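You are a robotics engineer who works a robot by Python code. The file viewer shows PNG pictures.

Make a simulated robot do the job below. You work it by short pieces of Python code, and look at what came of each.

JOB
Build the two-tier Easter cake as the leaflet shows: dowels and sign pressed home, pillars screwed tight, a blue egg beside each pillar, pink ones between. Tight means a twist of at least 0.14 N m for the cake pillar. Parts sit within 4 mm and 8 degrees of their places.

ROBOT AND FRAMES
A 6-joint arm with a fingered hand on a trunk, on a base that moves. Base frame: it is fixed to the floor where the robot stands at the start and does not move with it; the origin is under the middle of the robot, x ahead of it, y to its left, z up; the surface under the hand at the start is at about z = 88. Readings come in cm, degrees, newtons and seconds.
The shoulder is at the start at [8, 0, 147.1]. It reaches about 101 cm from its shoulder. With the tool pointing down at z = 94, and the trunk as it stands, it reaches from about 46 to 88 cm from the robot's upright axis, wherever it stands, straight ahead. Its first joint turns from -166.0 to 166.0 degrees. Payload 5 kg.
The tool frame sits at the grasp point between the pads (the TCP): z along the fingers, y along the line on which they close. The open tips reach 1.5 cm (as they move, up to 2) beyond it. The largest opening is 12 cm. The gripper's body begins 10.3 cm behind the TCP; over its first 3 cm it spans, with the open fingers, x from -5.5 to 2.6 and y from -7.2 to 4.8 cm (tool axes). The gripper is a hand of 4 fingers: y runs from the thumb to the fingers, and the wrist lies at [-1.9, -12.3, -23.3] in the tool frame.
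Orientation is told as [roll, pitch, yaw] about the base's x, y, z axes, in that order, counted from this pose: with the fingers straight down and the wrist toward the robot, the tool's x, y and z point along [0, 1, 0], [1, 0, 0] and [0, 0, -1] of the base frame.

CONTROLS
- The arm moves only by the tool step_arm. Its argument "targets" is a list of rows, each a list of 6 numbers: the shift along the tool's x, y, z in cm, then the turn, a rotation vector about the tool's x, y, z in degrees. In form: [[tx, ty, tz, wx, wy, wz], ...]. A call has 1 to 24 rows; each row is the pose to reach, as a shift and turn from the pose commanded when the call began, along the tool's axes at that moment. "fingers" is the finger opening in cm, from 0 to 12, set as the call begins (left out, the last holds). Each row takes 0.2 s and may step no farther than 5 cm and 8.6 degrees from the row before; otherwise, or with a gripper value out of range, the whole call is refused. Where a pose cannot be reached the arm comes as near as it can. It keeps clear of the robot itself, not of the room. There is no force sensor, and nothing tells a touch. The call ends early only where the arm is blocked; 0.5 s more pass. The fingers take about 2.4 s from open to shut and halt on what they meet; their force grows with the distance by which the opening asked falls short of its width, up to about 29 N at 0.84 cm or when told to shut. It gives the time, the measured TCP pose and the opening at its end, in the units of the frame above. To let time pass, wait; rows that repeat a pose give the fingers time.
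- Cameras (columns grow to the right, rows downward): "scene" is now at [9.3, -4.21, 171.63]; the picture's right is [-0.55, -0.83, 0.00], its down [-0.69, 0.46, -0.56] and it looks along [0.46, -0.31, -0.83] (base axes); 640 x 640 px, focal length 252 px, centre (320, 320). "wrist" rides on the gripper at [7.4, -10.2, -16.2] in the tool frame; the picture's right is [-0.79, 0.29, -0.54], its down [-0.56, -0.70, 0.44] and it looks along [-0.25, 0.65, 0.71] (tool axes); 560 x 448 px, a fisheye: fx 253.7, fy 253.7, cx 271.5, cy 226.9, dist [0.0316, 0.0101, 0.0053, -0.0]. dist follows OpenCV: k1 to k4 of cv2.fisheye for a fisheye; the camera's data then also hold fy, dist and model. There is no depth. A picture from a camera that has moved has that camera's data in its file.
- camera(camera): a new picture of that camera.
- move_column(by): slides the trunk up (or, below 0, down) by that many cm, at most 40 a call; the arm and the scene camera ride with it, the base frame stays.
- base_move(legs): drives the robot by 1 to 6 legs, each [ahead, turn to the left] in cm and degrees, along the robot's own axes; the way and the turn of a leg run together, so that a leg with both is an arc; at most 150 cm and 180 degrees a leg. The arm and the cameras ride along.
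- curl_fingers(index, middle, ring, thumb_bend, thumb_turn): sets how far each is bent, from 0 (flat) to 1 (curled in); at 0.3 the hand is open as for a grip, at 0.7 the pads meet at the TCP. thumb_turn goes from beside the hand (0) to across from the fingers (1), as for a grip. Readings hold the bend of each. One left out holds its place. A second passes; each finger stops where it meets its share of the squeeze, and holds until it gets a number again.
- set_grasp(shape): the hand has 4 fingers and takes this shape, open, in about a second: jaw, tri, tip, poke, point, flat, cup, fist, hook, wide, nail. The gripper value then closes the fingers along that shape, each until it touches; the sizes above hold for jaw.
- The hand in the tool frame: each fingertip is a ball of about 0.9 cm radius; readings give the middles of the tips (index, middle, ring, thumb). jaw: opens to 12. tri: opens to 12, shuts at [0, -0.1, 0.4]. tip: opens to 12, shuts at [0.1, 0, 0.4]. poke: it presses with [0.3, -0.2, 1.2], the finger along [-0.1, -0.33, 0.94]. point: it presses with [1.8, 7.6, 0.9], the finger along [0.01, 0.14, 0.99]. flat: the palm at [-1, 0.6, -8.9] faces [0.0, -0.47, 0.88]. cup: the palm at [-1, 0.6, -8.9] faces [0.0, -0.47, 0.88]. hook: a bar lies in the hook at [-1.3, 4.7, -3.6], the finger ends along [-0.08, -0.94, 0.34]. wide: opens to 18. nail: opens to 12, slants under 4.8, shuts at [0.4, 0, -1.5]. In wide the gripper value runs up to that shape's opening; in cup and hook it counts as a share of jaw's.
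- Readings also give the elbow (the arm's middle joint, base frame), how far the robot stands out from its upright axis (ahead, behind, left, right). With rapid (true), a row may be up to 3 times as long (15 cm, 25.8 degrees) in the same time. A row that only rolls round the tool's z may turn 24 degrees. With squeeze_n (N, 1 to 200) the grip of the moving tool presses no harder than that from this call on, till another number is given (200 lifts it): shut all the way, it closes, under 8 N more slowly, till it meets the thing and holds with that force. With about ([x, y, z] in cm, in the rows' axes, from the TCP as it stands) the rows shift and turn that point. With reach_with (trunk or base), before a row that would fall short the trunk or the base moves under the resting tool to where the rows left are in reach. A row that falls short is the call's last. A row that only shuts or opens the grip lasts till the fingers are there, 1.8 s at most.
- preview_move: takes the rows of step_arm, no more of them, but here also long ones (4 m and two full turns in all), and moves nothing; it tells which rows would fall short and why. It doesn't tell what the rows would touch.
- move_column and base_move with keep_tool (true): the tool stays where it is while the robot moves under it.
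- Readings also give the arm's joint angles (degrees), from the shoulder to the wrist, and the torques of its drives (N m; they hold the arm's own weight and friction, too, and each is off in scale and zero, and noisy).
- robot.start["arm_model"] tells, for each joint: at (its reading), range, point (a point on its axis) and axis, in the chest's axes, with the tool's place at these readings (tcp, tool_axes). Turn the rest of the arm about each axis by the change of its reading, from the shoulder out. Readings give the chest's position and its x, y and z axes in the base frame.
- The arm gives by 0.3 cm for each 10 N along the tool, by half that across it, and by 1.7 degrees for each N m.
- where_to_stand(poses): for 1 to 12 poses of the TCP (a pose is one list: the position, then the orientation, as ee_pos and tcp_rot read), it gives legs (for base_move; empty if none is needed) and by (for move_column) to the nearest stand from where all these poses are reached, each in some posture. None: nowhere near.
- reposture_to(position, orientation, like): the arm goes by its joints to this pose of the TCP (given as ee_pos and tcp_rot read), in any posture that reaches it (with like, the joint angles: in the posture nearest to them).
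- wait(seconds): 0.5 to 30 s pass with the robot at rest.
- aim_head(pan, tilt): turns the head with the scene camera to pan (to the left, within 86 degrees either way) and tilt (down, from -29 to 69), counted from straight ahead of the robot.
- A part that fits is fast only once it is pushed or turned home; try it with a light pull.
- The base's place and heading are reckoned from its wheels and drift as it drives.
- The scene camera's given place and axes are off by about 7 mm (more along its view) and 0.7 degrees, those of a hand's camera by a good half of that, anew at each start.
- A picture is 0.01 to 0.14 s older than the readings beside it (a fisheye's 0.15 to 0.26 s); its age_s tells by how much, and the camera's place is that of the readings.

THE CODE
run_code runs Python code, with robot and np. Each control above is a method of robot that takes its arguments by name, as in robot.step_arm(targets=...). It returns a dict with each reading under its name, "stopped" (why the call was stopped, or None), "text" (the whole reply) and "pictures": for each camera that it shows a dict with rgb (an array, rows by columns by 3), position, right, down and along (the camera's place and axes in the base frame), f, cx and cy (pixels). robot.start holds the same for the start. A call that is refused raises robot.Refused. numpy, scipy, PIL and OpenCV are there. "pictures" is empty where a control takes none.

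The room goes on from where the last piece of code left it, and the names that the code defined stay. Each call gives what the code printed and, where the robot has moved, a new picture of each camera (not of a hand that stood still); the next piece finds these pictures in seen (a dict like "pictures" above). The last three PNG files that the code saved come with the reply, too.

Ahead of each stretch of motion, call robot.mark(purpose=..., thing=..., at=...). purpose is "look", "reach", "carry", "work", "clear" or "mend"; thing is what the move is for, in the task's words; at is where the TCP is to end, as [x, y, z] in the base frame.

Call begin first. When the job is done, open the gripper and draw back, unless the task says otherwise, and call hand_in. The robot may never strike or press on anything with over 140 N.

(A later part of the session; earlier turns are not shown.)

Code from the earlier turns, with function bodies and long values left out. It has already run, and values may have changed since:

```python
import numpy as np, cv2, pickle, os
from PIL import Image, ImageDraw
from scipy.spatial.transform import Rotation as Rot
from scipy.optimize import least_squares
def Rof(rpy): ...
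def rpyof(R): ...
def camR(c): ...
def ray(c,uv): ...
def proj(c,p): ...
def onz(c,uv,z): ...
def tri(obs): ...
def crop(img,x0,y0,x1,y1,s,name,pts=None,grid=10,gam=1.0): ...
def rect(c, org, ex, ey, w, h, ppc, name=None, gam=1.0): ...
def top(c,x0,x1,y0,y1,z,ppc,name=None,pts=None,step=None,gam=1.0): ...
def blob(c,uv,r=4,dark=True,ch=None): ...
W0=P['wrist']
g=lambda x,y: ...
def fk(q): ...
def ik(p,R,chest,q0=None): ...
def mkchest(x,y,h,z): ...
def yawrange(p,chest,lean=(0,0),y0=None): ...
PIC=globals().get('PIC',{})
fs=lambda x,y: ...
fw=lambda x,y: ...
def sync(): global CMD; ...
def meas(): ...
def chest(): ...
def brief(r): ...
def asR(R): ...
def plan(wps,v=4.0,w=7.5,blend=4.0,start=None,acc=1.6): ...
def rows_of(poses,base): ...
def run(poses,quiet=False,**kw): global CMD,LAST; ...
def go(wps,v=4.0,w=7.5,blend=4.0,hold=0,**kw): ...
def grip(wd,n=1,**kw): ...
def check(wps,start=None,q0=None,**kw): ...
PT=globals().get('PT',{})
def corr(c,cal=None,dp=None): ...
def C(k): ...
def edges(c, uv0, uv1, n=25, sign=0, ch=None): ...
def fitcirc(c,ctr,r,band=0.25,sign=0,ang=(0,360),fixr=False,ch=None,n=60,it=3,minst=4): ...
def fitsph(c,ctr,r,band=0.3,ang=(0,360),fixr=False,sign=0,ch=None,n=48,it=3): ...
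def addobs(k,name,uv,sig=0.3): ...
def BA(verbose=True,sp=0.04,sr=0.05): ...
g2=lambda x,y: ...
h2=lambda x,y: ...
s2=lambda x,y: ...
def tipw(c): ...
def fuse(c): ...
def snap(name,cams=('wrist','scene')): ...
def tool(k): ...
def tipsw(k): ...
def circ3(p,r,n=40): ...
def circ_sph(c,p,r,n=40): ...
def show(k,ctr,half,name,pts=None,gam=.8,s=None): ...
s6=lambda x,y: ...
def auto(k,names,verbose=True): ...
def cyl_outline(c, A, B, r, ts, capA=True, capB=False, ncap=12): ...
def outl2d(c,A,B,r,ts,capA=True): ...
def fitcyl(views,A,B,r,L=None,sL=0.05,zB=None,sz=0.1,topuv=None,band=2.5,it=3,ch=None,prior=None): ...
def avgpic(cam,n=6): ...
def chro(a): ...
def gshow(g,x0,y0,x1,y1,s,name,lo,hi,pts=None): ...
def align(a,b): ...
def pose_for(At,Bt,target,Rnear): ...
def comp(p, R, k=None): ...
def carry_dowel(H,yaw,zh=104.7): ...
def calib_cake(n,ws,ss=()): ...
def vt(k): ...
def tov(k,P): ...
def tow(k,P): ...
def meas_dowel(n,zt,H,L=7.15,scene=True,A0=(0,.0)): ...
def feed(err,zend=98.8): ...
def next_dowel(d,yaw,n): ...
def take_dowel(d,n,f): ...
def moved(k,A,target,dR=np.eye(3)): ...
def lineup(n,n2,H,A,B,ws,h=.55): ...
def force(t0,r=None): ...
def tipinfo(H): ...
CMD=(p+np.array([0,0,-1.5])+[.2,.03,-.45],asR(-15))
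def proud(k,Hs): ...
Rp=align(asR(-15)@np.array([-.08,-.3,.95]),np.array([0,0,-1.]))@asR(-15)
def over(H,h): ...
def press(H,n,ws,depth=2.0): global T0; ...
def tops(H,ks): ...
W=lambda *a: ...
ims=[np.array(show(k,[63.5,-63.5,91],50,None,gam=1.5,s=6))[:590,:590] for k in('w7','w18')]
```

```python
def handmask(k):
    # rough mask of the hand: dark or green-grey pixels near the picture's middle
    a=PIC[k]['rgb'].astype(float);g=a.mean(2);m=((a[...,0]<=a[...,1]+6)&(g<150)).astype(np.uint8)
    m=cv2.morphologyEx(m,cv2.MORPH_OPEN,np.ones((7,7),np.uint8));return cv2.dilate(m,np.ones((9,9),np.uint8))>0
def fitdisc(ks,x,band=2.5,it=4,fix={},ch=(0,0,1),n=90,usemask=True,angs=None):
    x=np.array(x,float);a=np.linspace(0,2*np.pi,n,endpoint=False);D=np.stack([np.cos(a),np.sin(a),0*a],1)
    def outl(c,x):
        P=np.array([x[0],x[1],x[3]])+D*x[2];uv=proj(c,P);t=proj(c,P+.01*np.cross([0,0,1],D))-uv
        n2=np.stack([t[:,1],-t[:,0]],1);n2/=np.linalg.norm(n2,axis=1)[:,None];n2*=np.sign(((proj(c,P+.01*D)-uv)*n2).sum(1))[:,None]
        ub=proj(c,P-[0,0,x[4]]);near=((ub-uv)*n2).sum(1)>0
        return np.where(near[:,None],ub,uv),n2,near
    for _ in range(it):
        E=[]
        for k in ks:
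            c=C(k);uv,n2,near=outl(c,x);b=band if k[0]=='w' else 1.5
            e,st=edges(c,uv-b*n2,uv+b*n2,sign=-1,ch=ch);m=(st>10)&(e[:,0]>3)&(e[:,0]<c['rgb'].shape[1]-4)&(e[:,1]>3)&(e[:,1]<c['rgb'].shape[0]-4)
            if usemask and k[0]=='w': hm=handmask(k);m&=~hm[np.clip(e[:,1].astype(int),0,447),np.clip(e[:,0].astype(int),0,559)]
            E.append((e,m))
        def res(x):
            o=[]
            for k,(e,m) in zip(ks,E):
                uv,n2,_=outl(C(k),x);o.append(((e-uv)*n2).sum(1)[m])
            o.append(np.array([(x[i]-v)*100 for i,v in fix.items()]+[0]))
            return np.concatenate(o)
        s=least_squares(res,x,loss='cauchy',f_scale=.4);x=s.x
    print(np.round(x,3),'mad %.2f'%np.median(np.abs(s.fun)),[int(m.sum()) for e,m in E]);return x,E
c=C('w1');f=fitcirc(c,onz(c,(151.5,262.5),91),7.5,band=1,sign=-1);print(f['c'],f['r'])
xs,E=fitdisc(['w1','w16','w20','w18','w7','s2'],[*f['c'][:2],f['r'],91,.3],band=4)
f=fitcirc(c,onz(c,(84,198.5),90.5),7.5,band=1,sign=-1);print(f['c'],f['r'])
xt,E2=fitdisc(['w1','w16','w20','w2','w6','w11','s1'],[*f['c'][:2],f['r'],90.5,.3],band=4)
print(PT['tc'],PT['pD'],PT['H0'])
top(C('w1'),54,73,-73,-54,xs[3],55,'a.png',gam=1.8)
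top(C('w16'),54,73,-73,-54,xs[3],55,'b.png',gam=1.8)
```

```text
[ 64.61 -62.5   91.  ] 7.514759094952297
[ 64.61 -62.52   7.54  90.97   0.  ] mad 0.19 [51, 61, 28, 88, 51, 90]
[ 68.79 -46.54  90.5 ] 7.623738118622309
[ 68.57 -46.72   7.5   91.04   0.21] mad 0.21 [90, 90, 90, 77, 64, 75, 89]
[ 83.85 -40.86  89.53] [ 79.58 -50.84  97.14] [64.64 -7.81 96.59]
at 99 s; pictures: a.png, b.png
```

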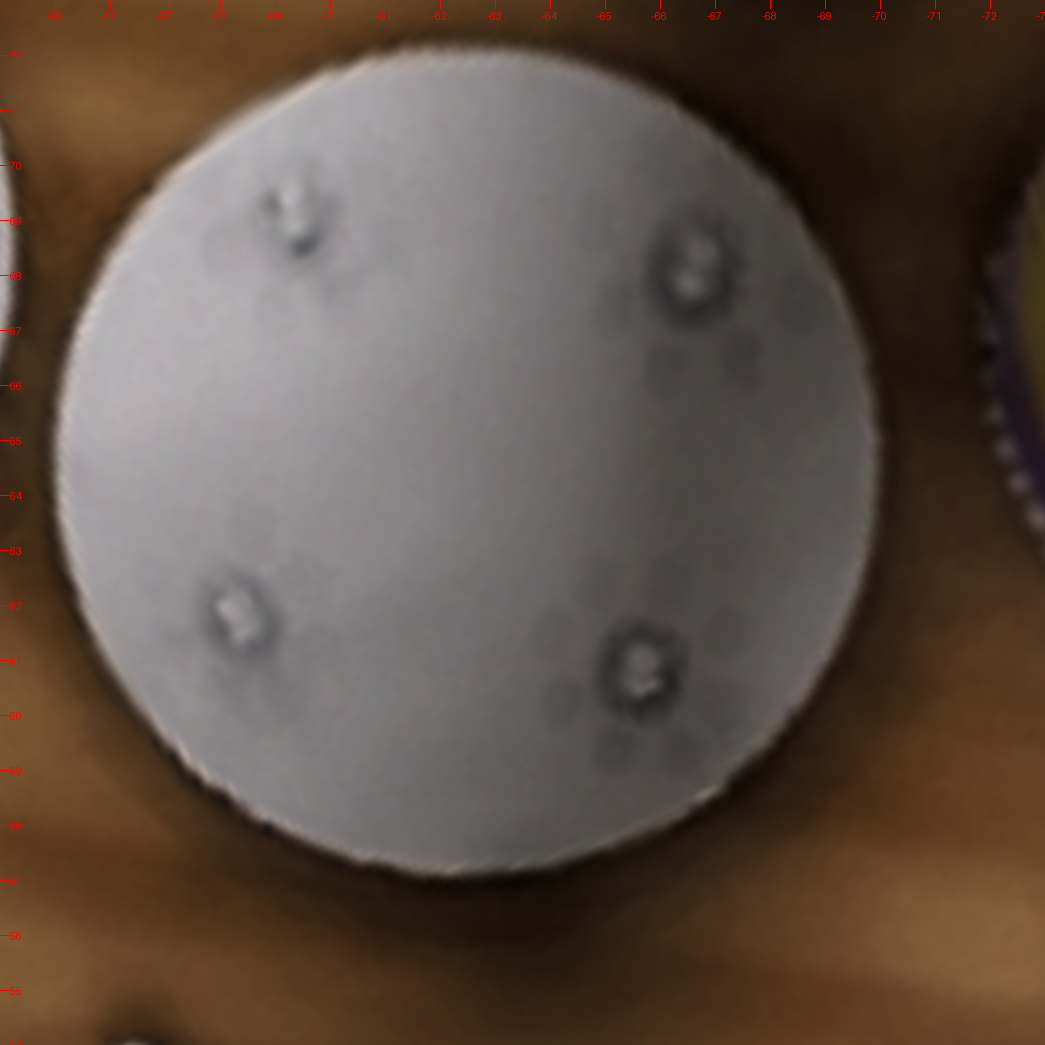

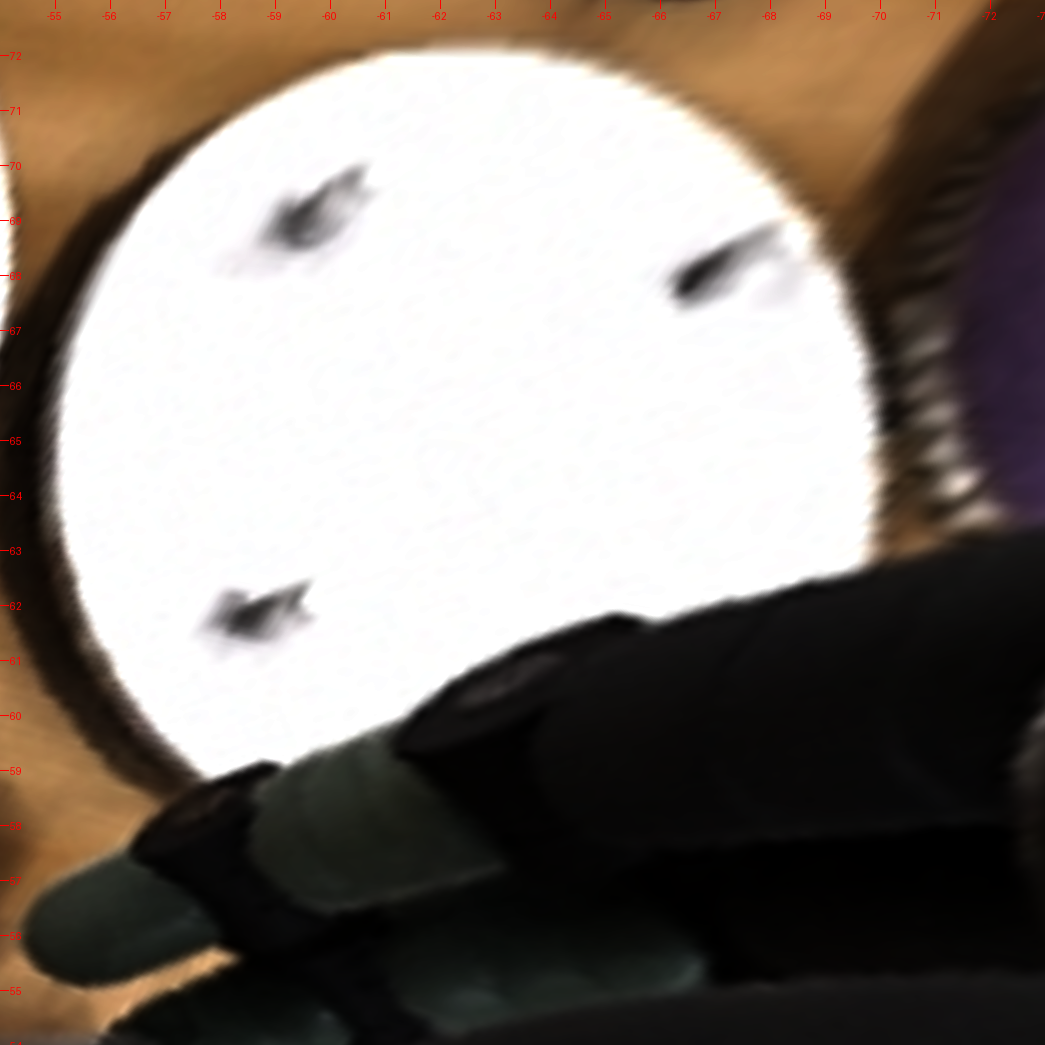

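```python
PS=np.array([64.61,-62.52,90.97]);yw=14
tg=PS-asR(yw)@np.array([-.7,0,0]);tg[2]=101
robot.mark(purpose="reach",thing="plate with studs",at=[float(tg[0]),float(tg[1]),90])
wp=[([58,-25,106],[2,-8,-8]),([63,-52,105],yw-3),(tg,yw)]
q=check(wp);check([(tg-[0,0,12],yw)],start=(tg,asR(yw)),q0=q)
go(wp,blend=8)
LAST=robot.set_grasp(shape='wide');print(LAST['fingertips'],LAST['gripper_width'],LAST['bend'])
snap('38')
show('w38',PS,130,'a.png',gam=1.3)
```

```text
rows 15 ik err 0.00 max joint step 9 margin 23 q [ 24.  32.   0.  82.  25. -86. -41.]
rows 6 ik err 0.00 max joint step 4 margin 31 q [ 24.  29.   0.  65.  27. -69. -50.]
t 102.5 pos [64.24, -62.01, 100.88] rot [0.2, -0.1, 14.2] w 0.0 q [24.6, 31.5, 0.0, 81.8, 25.7, -86.1, -41.2] stop None
[[0.7, 9.61, -1.66], [-1.36, 9.2, -1.51], [-3.76, 9.39, -1.93], [-0.12, -9.54, -1.35]] 17.04 [0.16, 0.19, 0.16, 0.0, 1.0]
at 104 s; pictures: scene, wrist, a.png
```

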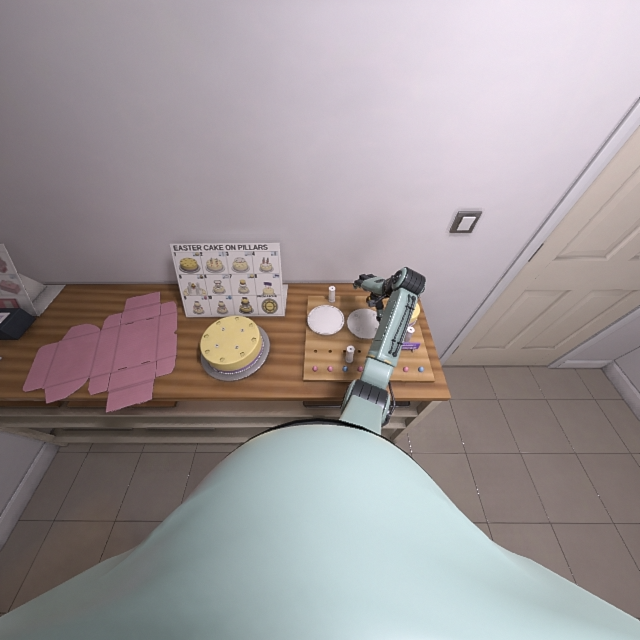

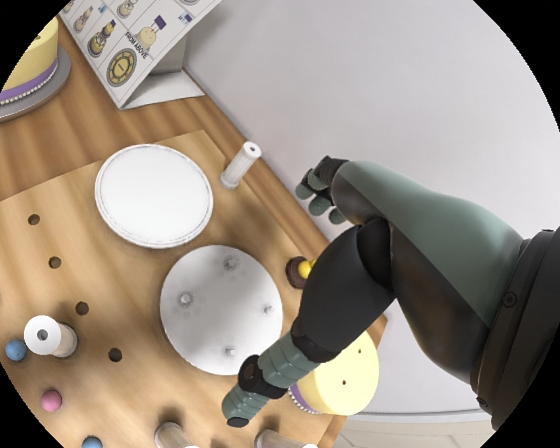

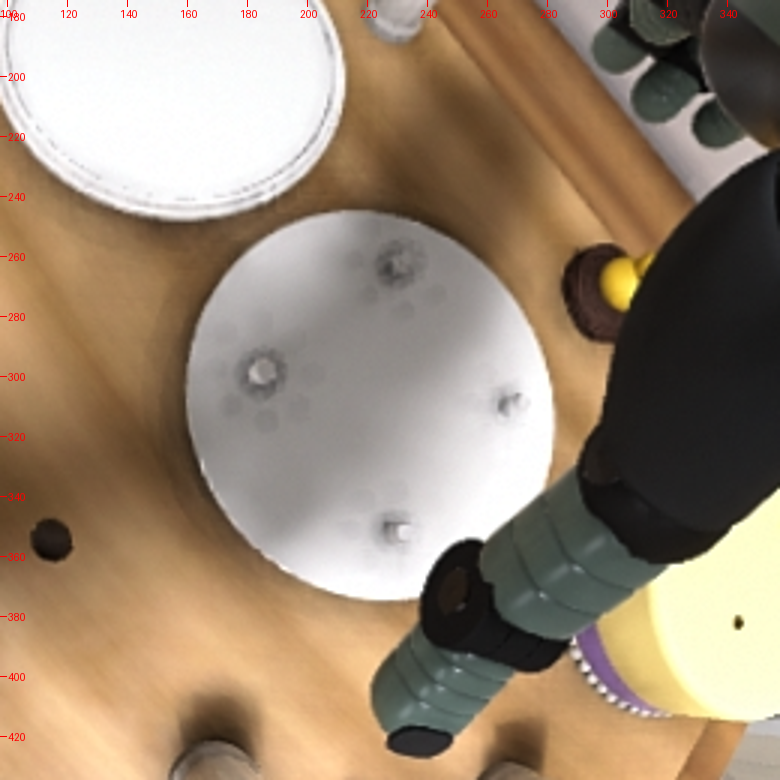

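```python
auto('w38',['pA','pD','e2','e3']);BA(False)
xs,E=fitdisc(['w1','w16','w20','w38'],xs,band=2)
zs_=xs[3]
top(C('w38'),56,73,-71,-54,zs_,62,'a.png',gam=1.6)
ims=[]
st0=[xs[:2]+5.1*np.array([np.cos(a),np.sin(a)]) for a in np.radians(-7.5+np.array([45,-45,-135,135]))]
for k in('w38','w1','w16'):
    ims.append(np.hstack([np.array(show(k,[*s,zs_+.6],10,None,gam=1.6,s=14,pts=[circ3([*s,zs_],.3,8),circ3([*s,zs_+1.2],.3,8)]))[:270,:270] for s in st0]))
Image.fromarray(np.vstack(ims)).save('b.png')
```

```text
w38 pA [ 41.93 334.37] [-0.98  1.26] r 1.33 mad 0.006 n 59
w38 pD [252.09 148.81] [-0.57  0.85] r 1.35 mad 0.020 n 59
w38 e2 [ 15.36 349.56] [-1.38  1.09] r 0.92 mad 0.017 n 47
w38 e3 [ 51.03 400.41] [-0.5   1.41] r 0.96 mad 0.021 n 48
chi2 253.1 dof 489
wrist [ 0.06 -0.04  0.13  0.08  0.02 -0.35] +- [0.06 0.05 0.05 0.06 0.06 0.04]
scene [ 0.16 -0.2  -0.62 -0.99 -0.18  0.35] +- [0.25 0.25 0.11 0.15 0.14 0.06]
[ 64.56 -62.56   7.53  91.     0.  ] mad 0.21 [51, 61, 28, 70]
at 104 s; pictures: a.png, b.png
```

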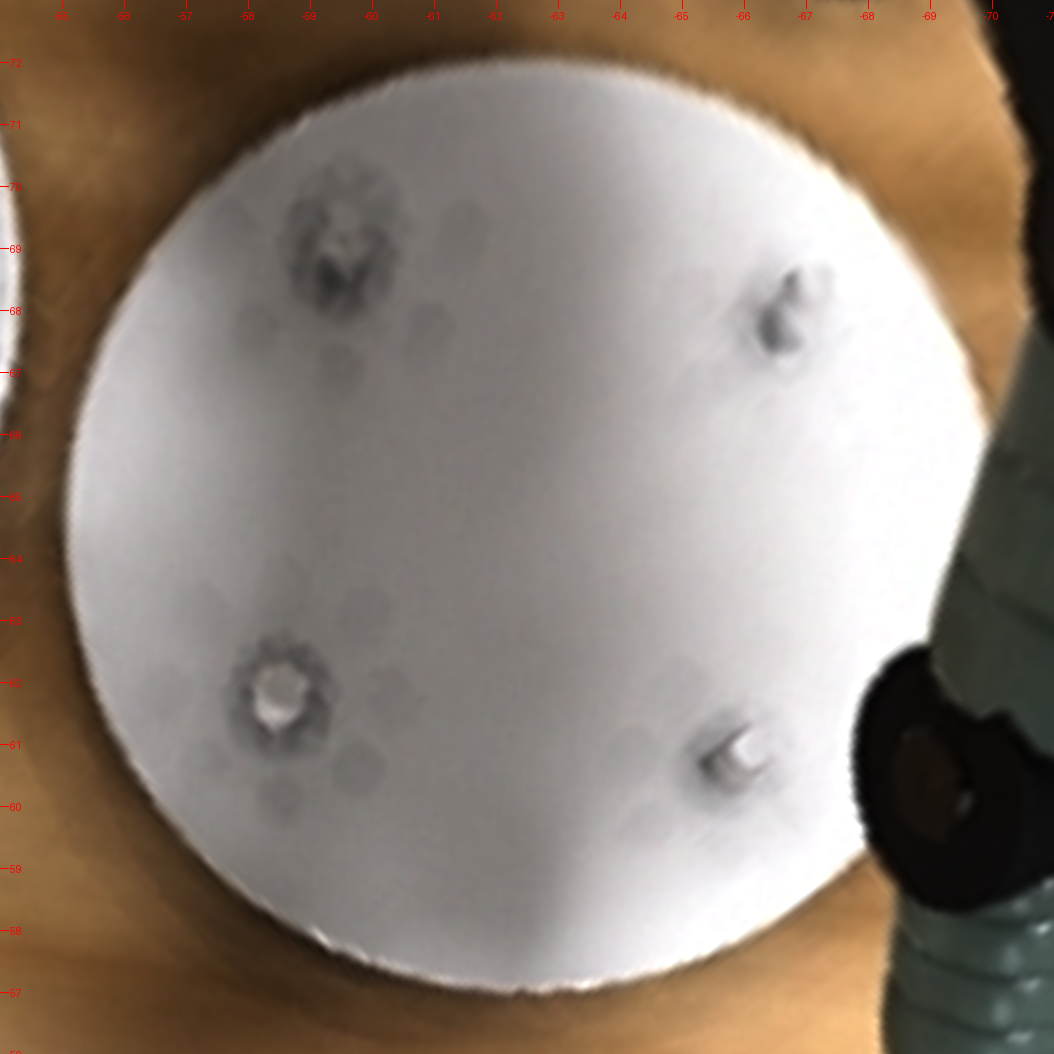

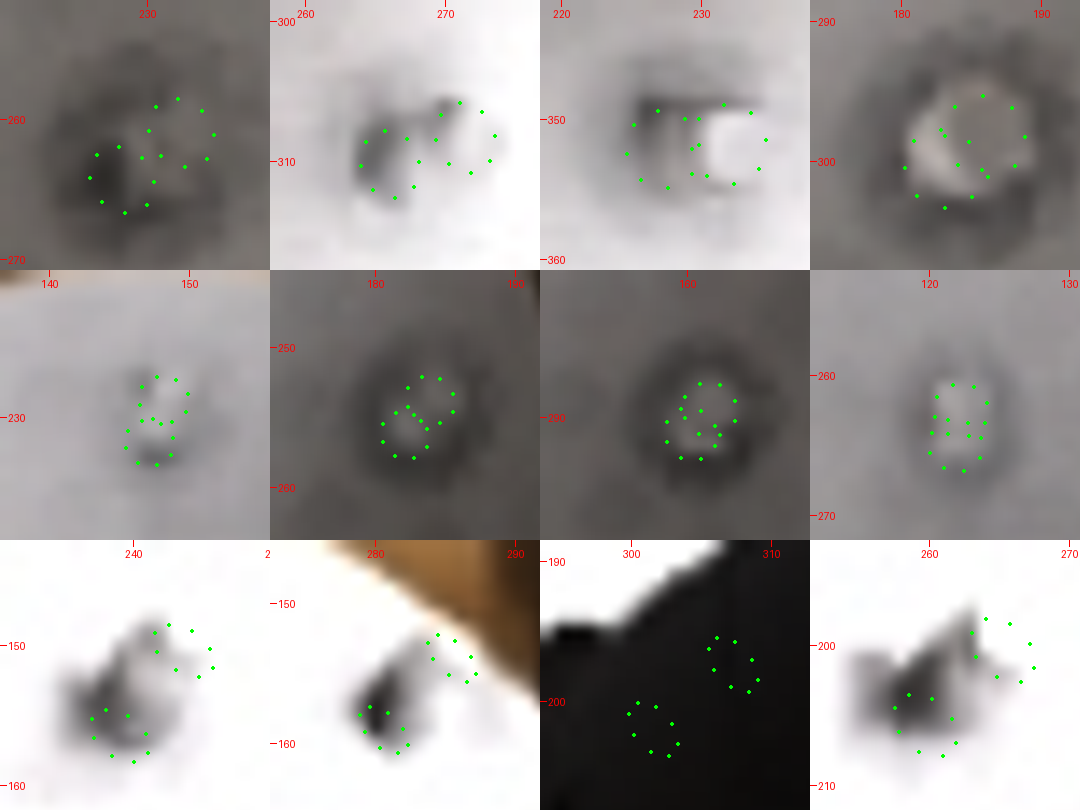

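```python
PS=np.array([xs[0],xs[1],xs[3]])
tg=PS-asR(yw)@np.array([-.6,0,0]);tg[2]=90.0
tg+=CMD[0]-tool('w38')[0]
go([(tg+[0,0,3],yw,3),(tg+[0,0,.2],yw,1.2)],fingers=16.2,hold=1)
print(LAST['fingertips'],LAST['gripper_width'])
snap('39');T=tipsw('w39');print(T-PS,np.linalg.norm((T-PS)[:,:2],axis=1))
show('w39',PS,170,'a.png',gam=1.0,pts=[circ3(PS,7.5,60)]+[circ_sph(C('w39'),t,.9,16) for t in T])
```

```text
t 105.4 pos [64.44, -61.85, 90.14] rot [0.1, 0.1, 13.9] w 16.28 q [24.4, 29.0, 0.0, 67.7, 27.0, -71.0, -48.4] stop None
[[0.86, 9.06, -1.09], [-1.45, 8.99, -0.99], [-3.56, 9.03, -1.45], [0.0, -9.2, -1.13]] 16.28
[[ 8.45  3.78  0.25]
 [ 8.94  1.52  0.14]
 [ 9.49 -0.52  0.6 ]
 [-9.06 -1.45  0.3 ]] [9.26 9.07 9.5  9.18]
at 105 s; pictures: scene, wrist, a.png
```

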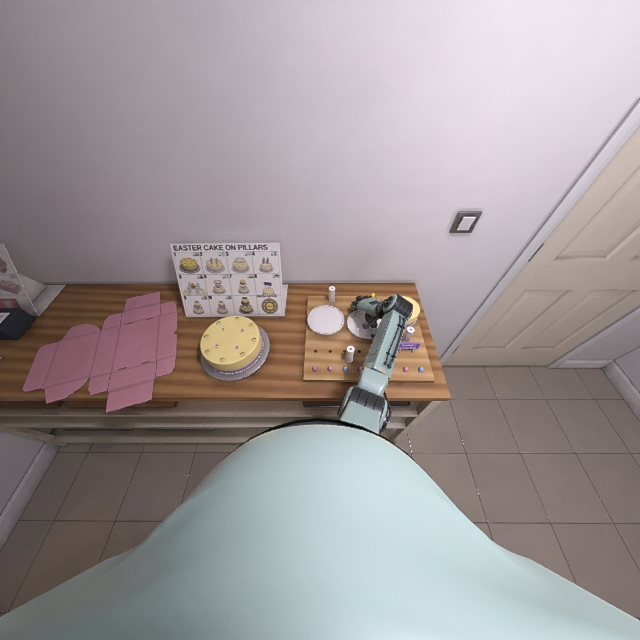

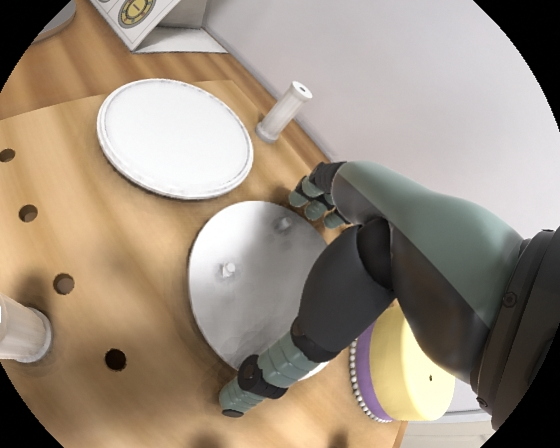

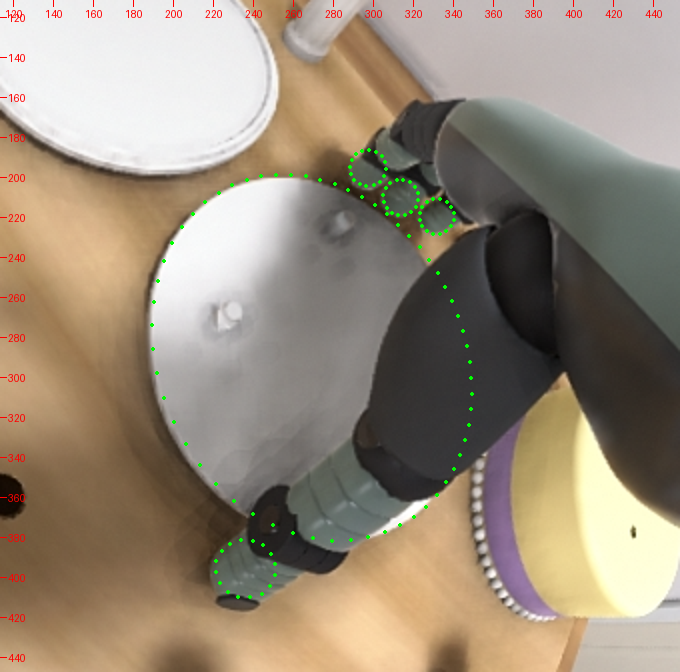

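```python
go([(CMD[0]+[0,0,.15],CMD[1])],fingers=13,squeeze_n=10,quiet=True)
grip(13,n=3);print(LAST['fingertips'],LAST['bend'])
snap('40',('wrist',));T=tipsw('w40');print(T-PS,np.linalg.norm((T-PS)[:,:2],axis=1))
show('w40',(275,300),125,'a.png',gam=1.0,pts=[circ3(PS,7.5,60)]+[circ_sph(C('w40'),t,.9,16) for t in T])
```

```text
t 107.0 pos [64.59, -61.91, 90.56] rot [0.0, -0.6, 14.0] w 13.97 q [24.6, 28.9, 0.0, 68.4, 27.4, -71.2, -48.5] stop None
[[0.83, 7.88, -0.06], [-1.41, 7.98, -0.06], [-3.64, 7.55, -0.35], [0.17, -8.35, -0.49]] [0.26, 0.25, 0.27, 0.0, 0.99]
[[ 7.45  3.45 -0.24]
 [ 8.09  1.3  -0.23]
 [ 8.21 -0.97  0.05]
 [-8.14 -1.11  0.04]] [8.21 8.19 8.26 8.22]
at 107 s; pictures: scene, wrist, a.png
```

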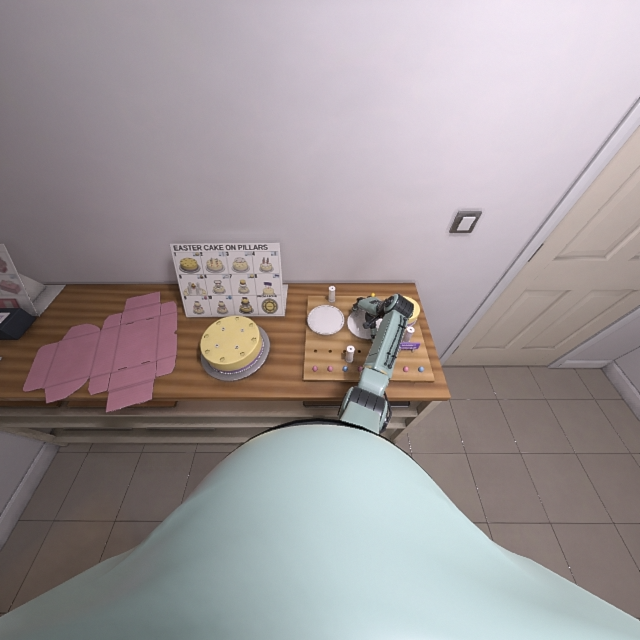

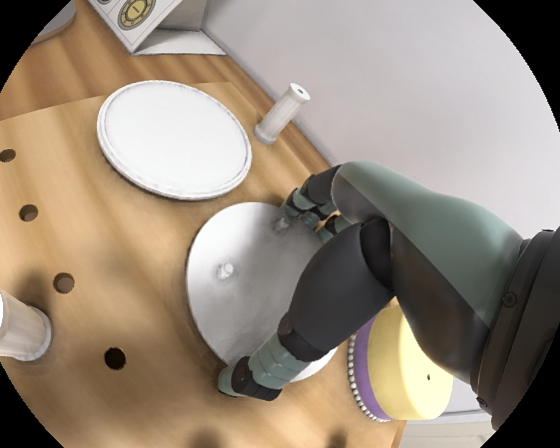

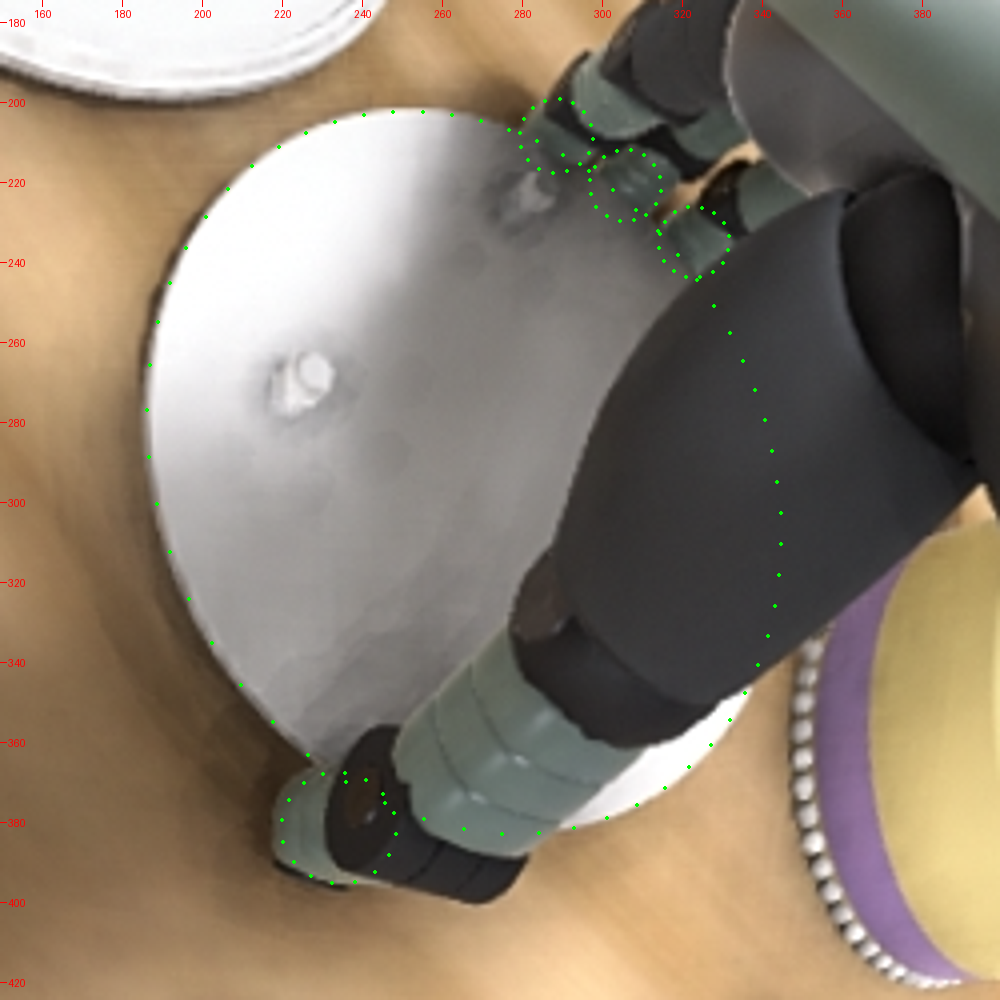

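```python
Pv=tov('w40',PS);Nv=vt('w40')[1].T@np.array([0,0,1.])
robot.mark(purpose="carry",thing="plate with studs",at=[60.3,-10,97.3])
go([(CMD[0]+[0,0,3.5],CMD[1])],v=1.2,hold=1);print(LAST['fingertips'])
snap('41')
def circ_n(p,nrm,r,n=60,a0=0,a1=360):
    e1=np.cross([0,1,0],nrm);e1/=np.linalg.norm(e1);e2=np.cross(nrm,e1);a=np.radians(np.linspace(a0,a1,n,endpoint=False))
    return p+r*(np.cos(a)[:,None]*e1+np.sin(a)[:,None]*e2)
k='w41';show(k,(275,300),125,'a.png',gam=1.0,pts=[circ_n(tow(k,Pv),vt(k)[1]@Nv,7.5)])
```

```text
t 108.5 pos [64.57, -61.72, 93.82] rot [0.0, 0.0, 14.0] w 13.91 q [24.2, 29.4, 0.0, 73.2, 26.1, -76.2, -45.6] stop None
[[0.85, 7.79, -0.04], [-1.41, 7.98, -0.06], [-3.51, 7.68, -0.31], [0.0, -8.3, -0.48]]
at 108 s; pictures: scene, wrist, a.png
```

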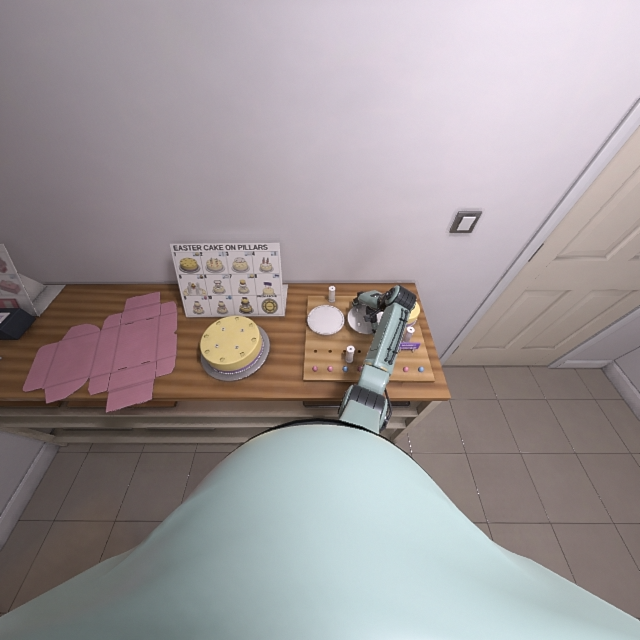

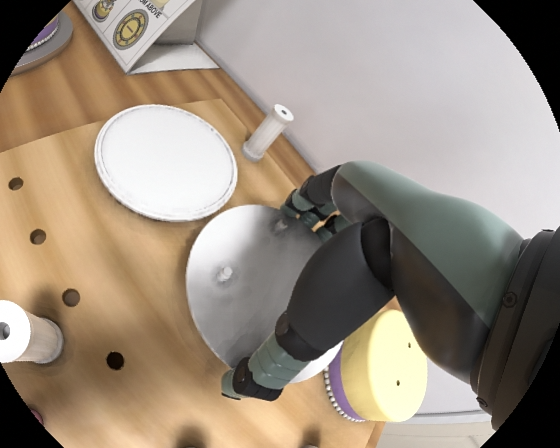

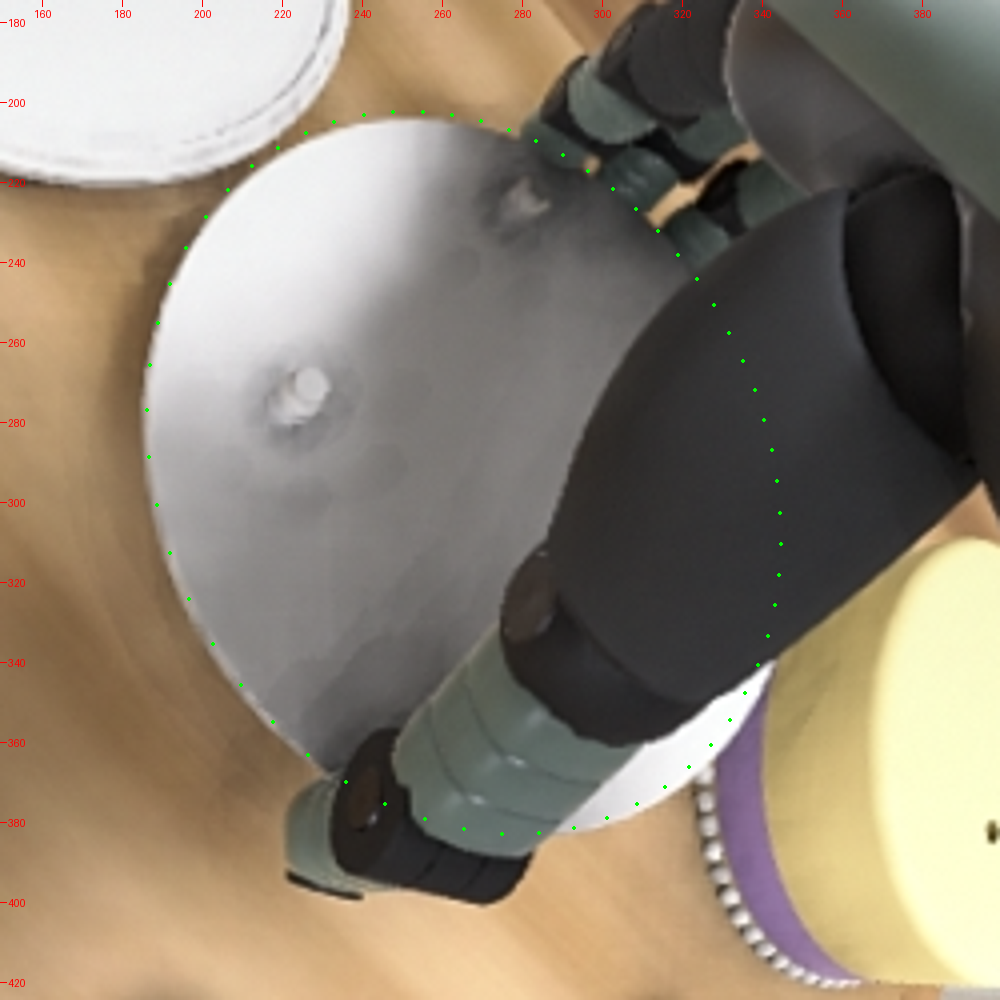

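```python
Hs=np.array([PT['H%d'%i] for i in range(4)]);CC=Hs.mean(0)
angH=np.degrees(np.mean([((np.arctan2(*(h-CC)[[1,0]])-np.pi/4+np.pi/4)%(np.pi/2))-np.pi/4 for h in Hs]));print(CC,angH,np.linalg.norm(Hs-CC,axis=1))
ywc=yw+(angH+7.7)
tg=CC-asR(ywc)@np.array([-.6,0,0]);tg[2]=100.2
wp=[(np.r_[CMD[0][:2],103],yw,2.5),([tg[0]+.5,tg[1]-8,103],ywc,3),(tg,ywc,1.5)]
check(wp,v=3);go(wp,v=3,blend=5,hold=1);print(LAST['fingertips'])
snap('42')
k='w42';show(k,(260,305),135,'a.png',gam=1.0,pts=[circ_n(tow(k,Pv),vt(k)[1]@Nv,7.5)]+[circ3(PT['E%d'%i],.86,12) for i in range(8)])
show('s42',CC,40,'b.png')
```

```text
[ 60.36 -10.66  96.6 ] -11.94233170718679 [5.12 5.1  5.11 5.1 ]
rows 25 ik err 0.00 max joint step 5 margin 25 q [-34.  21.   0.  98. -10. -83.  15.]
t 114.4 pos [60.17, -10.04, 99.96] rot [0.1, 0.1, 9.9] w 13.96 q [-34.1, 20.9, 0.0, 97.8, -10.3, -83.1, 15.3] stop None
[[0.83, 7.86, -0.1], [-1.41, 7.98, -0.06], [-3.55, 7.4, -0.21], [0.12, -8.23, -0.57]]
at 114 s; pictures: scene, wrist, a.png, b.png
```

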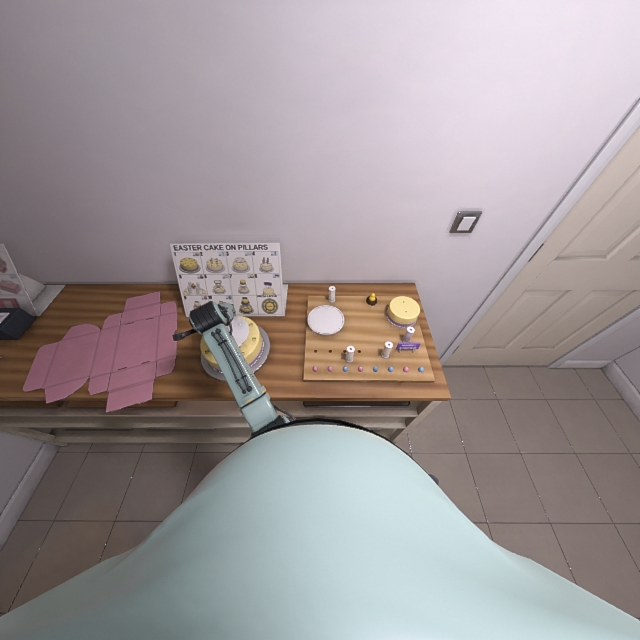

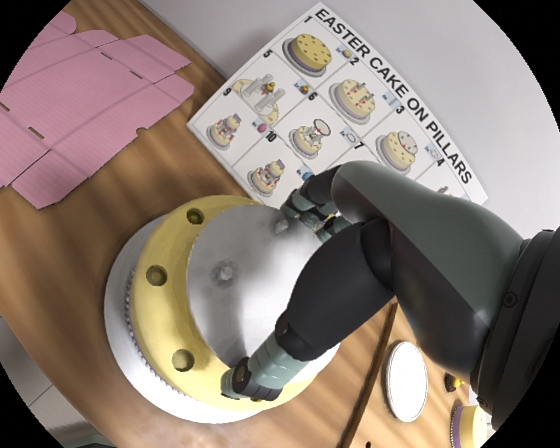

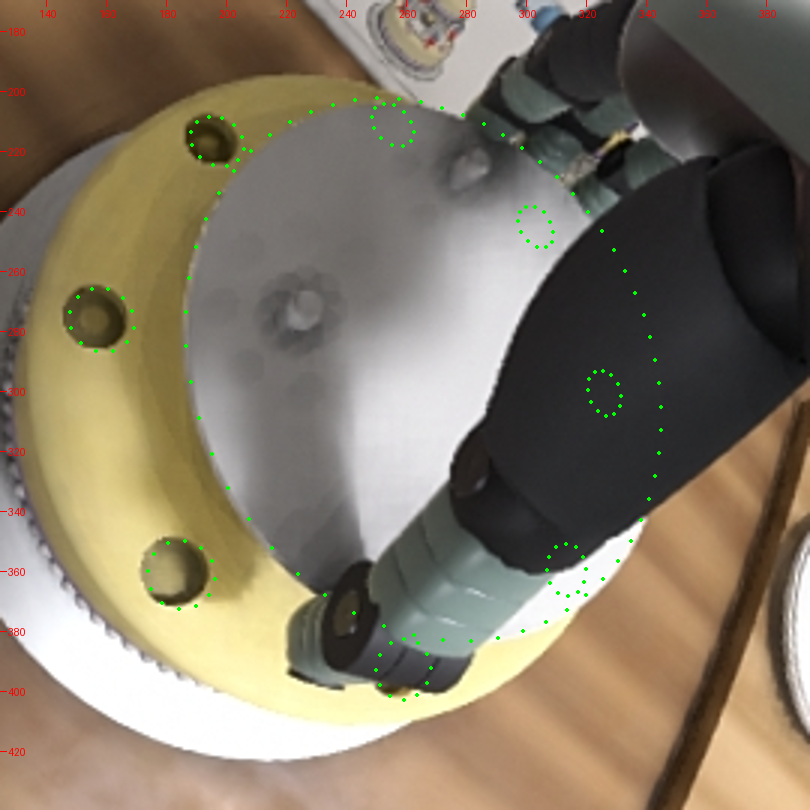

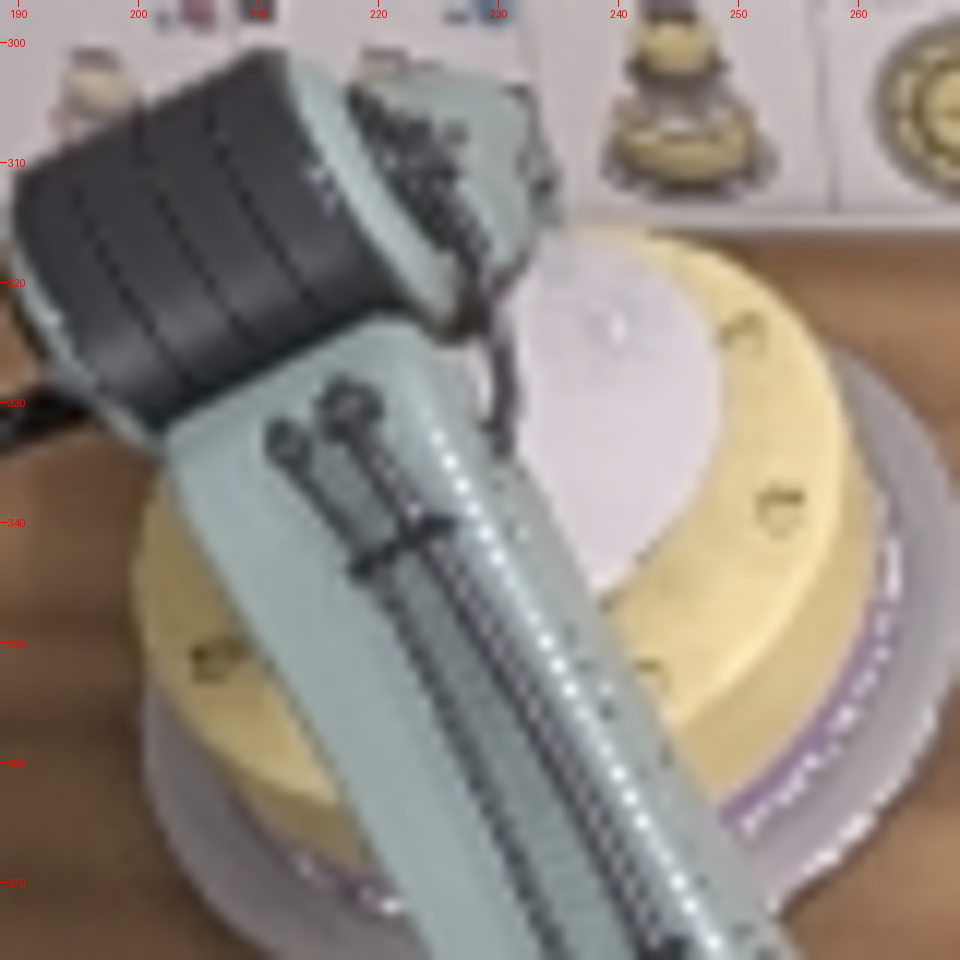

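```python
auto('w42',['E4','E5','E6']);BA(False)
def Rplate(x): return Rot.from_rotvec(np.radians([x[3],x[4],0])).as_matrix()
def rim(c,x,r,th,n=120):
    a=np.linspace(0,2*np.pi,n,endpoint=False);R=Rplate(x);D=np.stack([np.cos(a),np.sin(a),0*a],1)@R.T;nz=R[:,2]
    P=x[:3]+D*r;uv=proj(c,P);t=proj(c,P+.01*np.cross(nz,D))-uv
    n2=np.stack([t[:,1],-t[:,0]],1);n2/=np.linalg.norm(n2,axis=1)[:,None];n2*=np.sign(((proj(c,P+.01*D)-uv)*n2).sum(1))[:,None]
    ub=proj(c,P-th*nz);near=((ub-uv)*n2).sum(1)>0
    return np.where(near[:,None],ub,uv),n2
from matplotlib.path import Path as MP
```

```text
w42 E4 [182.72 359.99] [-2.34 -1.21] r 0.86 mad 0.008 n 60
w42 E5 [156.33 275.05] [-2.23 -1.08] r 0.86 mad 0.010 n 60
w42 E6 [195.01 215.76] [-2.02 -0.71] r 0.86 mad 0.010 n 60
chi2 268.9 dof 495
wrist [ 0.05  0.02  0.09  0.09  0.03 -0.35] +- [0.06 0.05 0.05 0.06 0.06 0.04]
scene [ 0.15 -0.11 -0.7  -0.97 -0.18  0.34] +- [0.24 0.24 0.11 0.15 0.14 0.06]
Traceback (most recent call last):
  File "code64", line 10, in <module>
    from matplotlib.path import Path as MP
ModuleNotFoundError: No module named 'matplotlib'
at 114 s; pictures: none, as the robot has not moved
```

```python
HP=np.zeros((448,560),np.uint8)
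cv2.fillPoly(HP,[np.array([(272,212),(290,175),(345,150),(559,200),(559,447),(400,330),(345,342),(300,392),(280,406),(215,402),(214,372),(228,358),(240,350),(270,315),(284,290),(298,258),(318,236),(300,228)])],1)
def fitplate(k,x0,r=7.5,th=.3,ch=(-.5,-.5,1),band=3,it=4,mask=HP,fixtilt=False,sign=0):
    c=C(k);x=np.array(x0,float)
    for i in range(it):
        uv,n2=rim(c,x,r,th);b=band if i<2 else 2
        e,st=edges(c,uv-b*n2,uv+b*n2,ch=ch,sign=sign);m=(st>2)&(mask[np.clip(uv[:,1].astype(int),0,447),np.clip(uv[:,0].astype(int),0,559)]==0)
        def res(x):
            uv,n2=rim(c,x,r,th);return np.r_[((e-uv)*n2).sum(1)[m],x[3:]*(10 if fixtilt else .02)]
        s=least_squares(res,x,loss='cauchy',f_scale=.4);x=s.x
    sd=np.sqrt(np.diag(np.linalg.pinv(s.jac.T@s.jac)))*.3
    return x,sd,e[m],np.median(np.abs(s.fun))
for k,p0 in(('w39',PS),('w40',PS),('w41',tow('w41',Pv)),('w42',tow('w42',Pv))):
    for ch in((-.5,-.5,1),None):
        x,sd,e,mad=fitplate(k,[*p0,0,0],ch=ch);print(k,ch,x[:3]-p0,x[3:],'sd',sd,'mad %.2f'%mad,len(e),'vt',tov(k,x[:3]))
x,sd,e,mad=fitplate('w42',[*tow('w42',Pv),0,0])
show('w42',(262,292),100,'a.png',gam=1.0,pts=[e])
ims=[np.array(show(k,uv,12,None,gam=1.3,s=14))[:330,:330] for uv in((225,272),(281,224)) for k in('w40','w41','w42')]
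Image.fromarray(np.vstack([np.hstack(ims[:3]),np.hstack(ims[3:])])).save('b.png')
```

```text
w39 (-0.5, -0.5, 1) [-0.49 -0.06  0.77] [-3.82  1.97] sd [0.02 0.01 0.03 0.32 0.28] mad 0.17 47 vt [-0.63 -0.64 -1.62]
w39 None [ 0.01 -0.01  0.02] [-2.87  0.85] sd [0.04 0.02 0.02 0.6  0.32] mad 0.14 44 vt [-0.7  -0.14 -0.87]
w40 (-0.5, -0.5, 1) [0.   0.04 0.06] [-1.11 -0.54] sd [0.12 0.02 0.32 1.43 0.78] mad 0.20 46 vt [-0.6  -0.26 -0.45]
w40 None [ 0.   -0.03 -0.14] [ 1.93 -0.07] sd [0.11 0.02 0.27 1.27 0.62] mad 0.11 47 vt [-0.67 -0.28 -0.25]
w41 (-0.5, -0.5, 1) [-0.02 -0.08  0.02] [-1.76  0.81] sd [0.03 0.01 0.03 0.39 0.34] mad 0.15 50 vt [-0.72 -0.38 -0.41]
w41 None [-0.01 -0.08  0.05] [-2.67  0.09] sd [0.02 0.01 0.02 0.34 0.33] mad 0.12 53 vt [-0.73 -0.38 -0.44]
w42 (-0.5, -0.5, 1) [ 0.18 -0.06 -0.74] [ 3.11 -0.05] sd [0.12 0.02 0.34 1.66 0.64] mad 0.12 47 vt [-0.74 -0.18  0.36]
w42 None [-0.77 -0.06  1.99] [-7.15  6.57] sd [0.01 0.01 0.02 0.25 0.31] mad 0.41 57 vt [-0.58 -1.12 -2.38]
at 114 s; pictures: a.png, b.png
```

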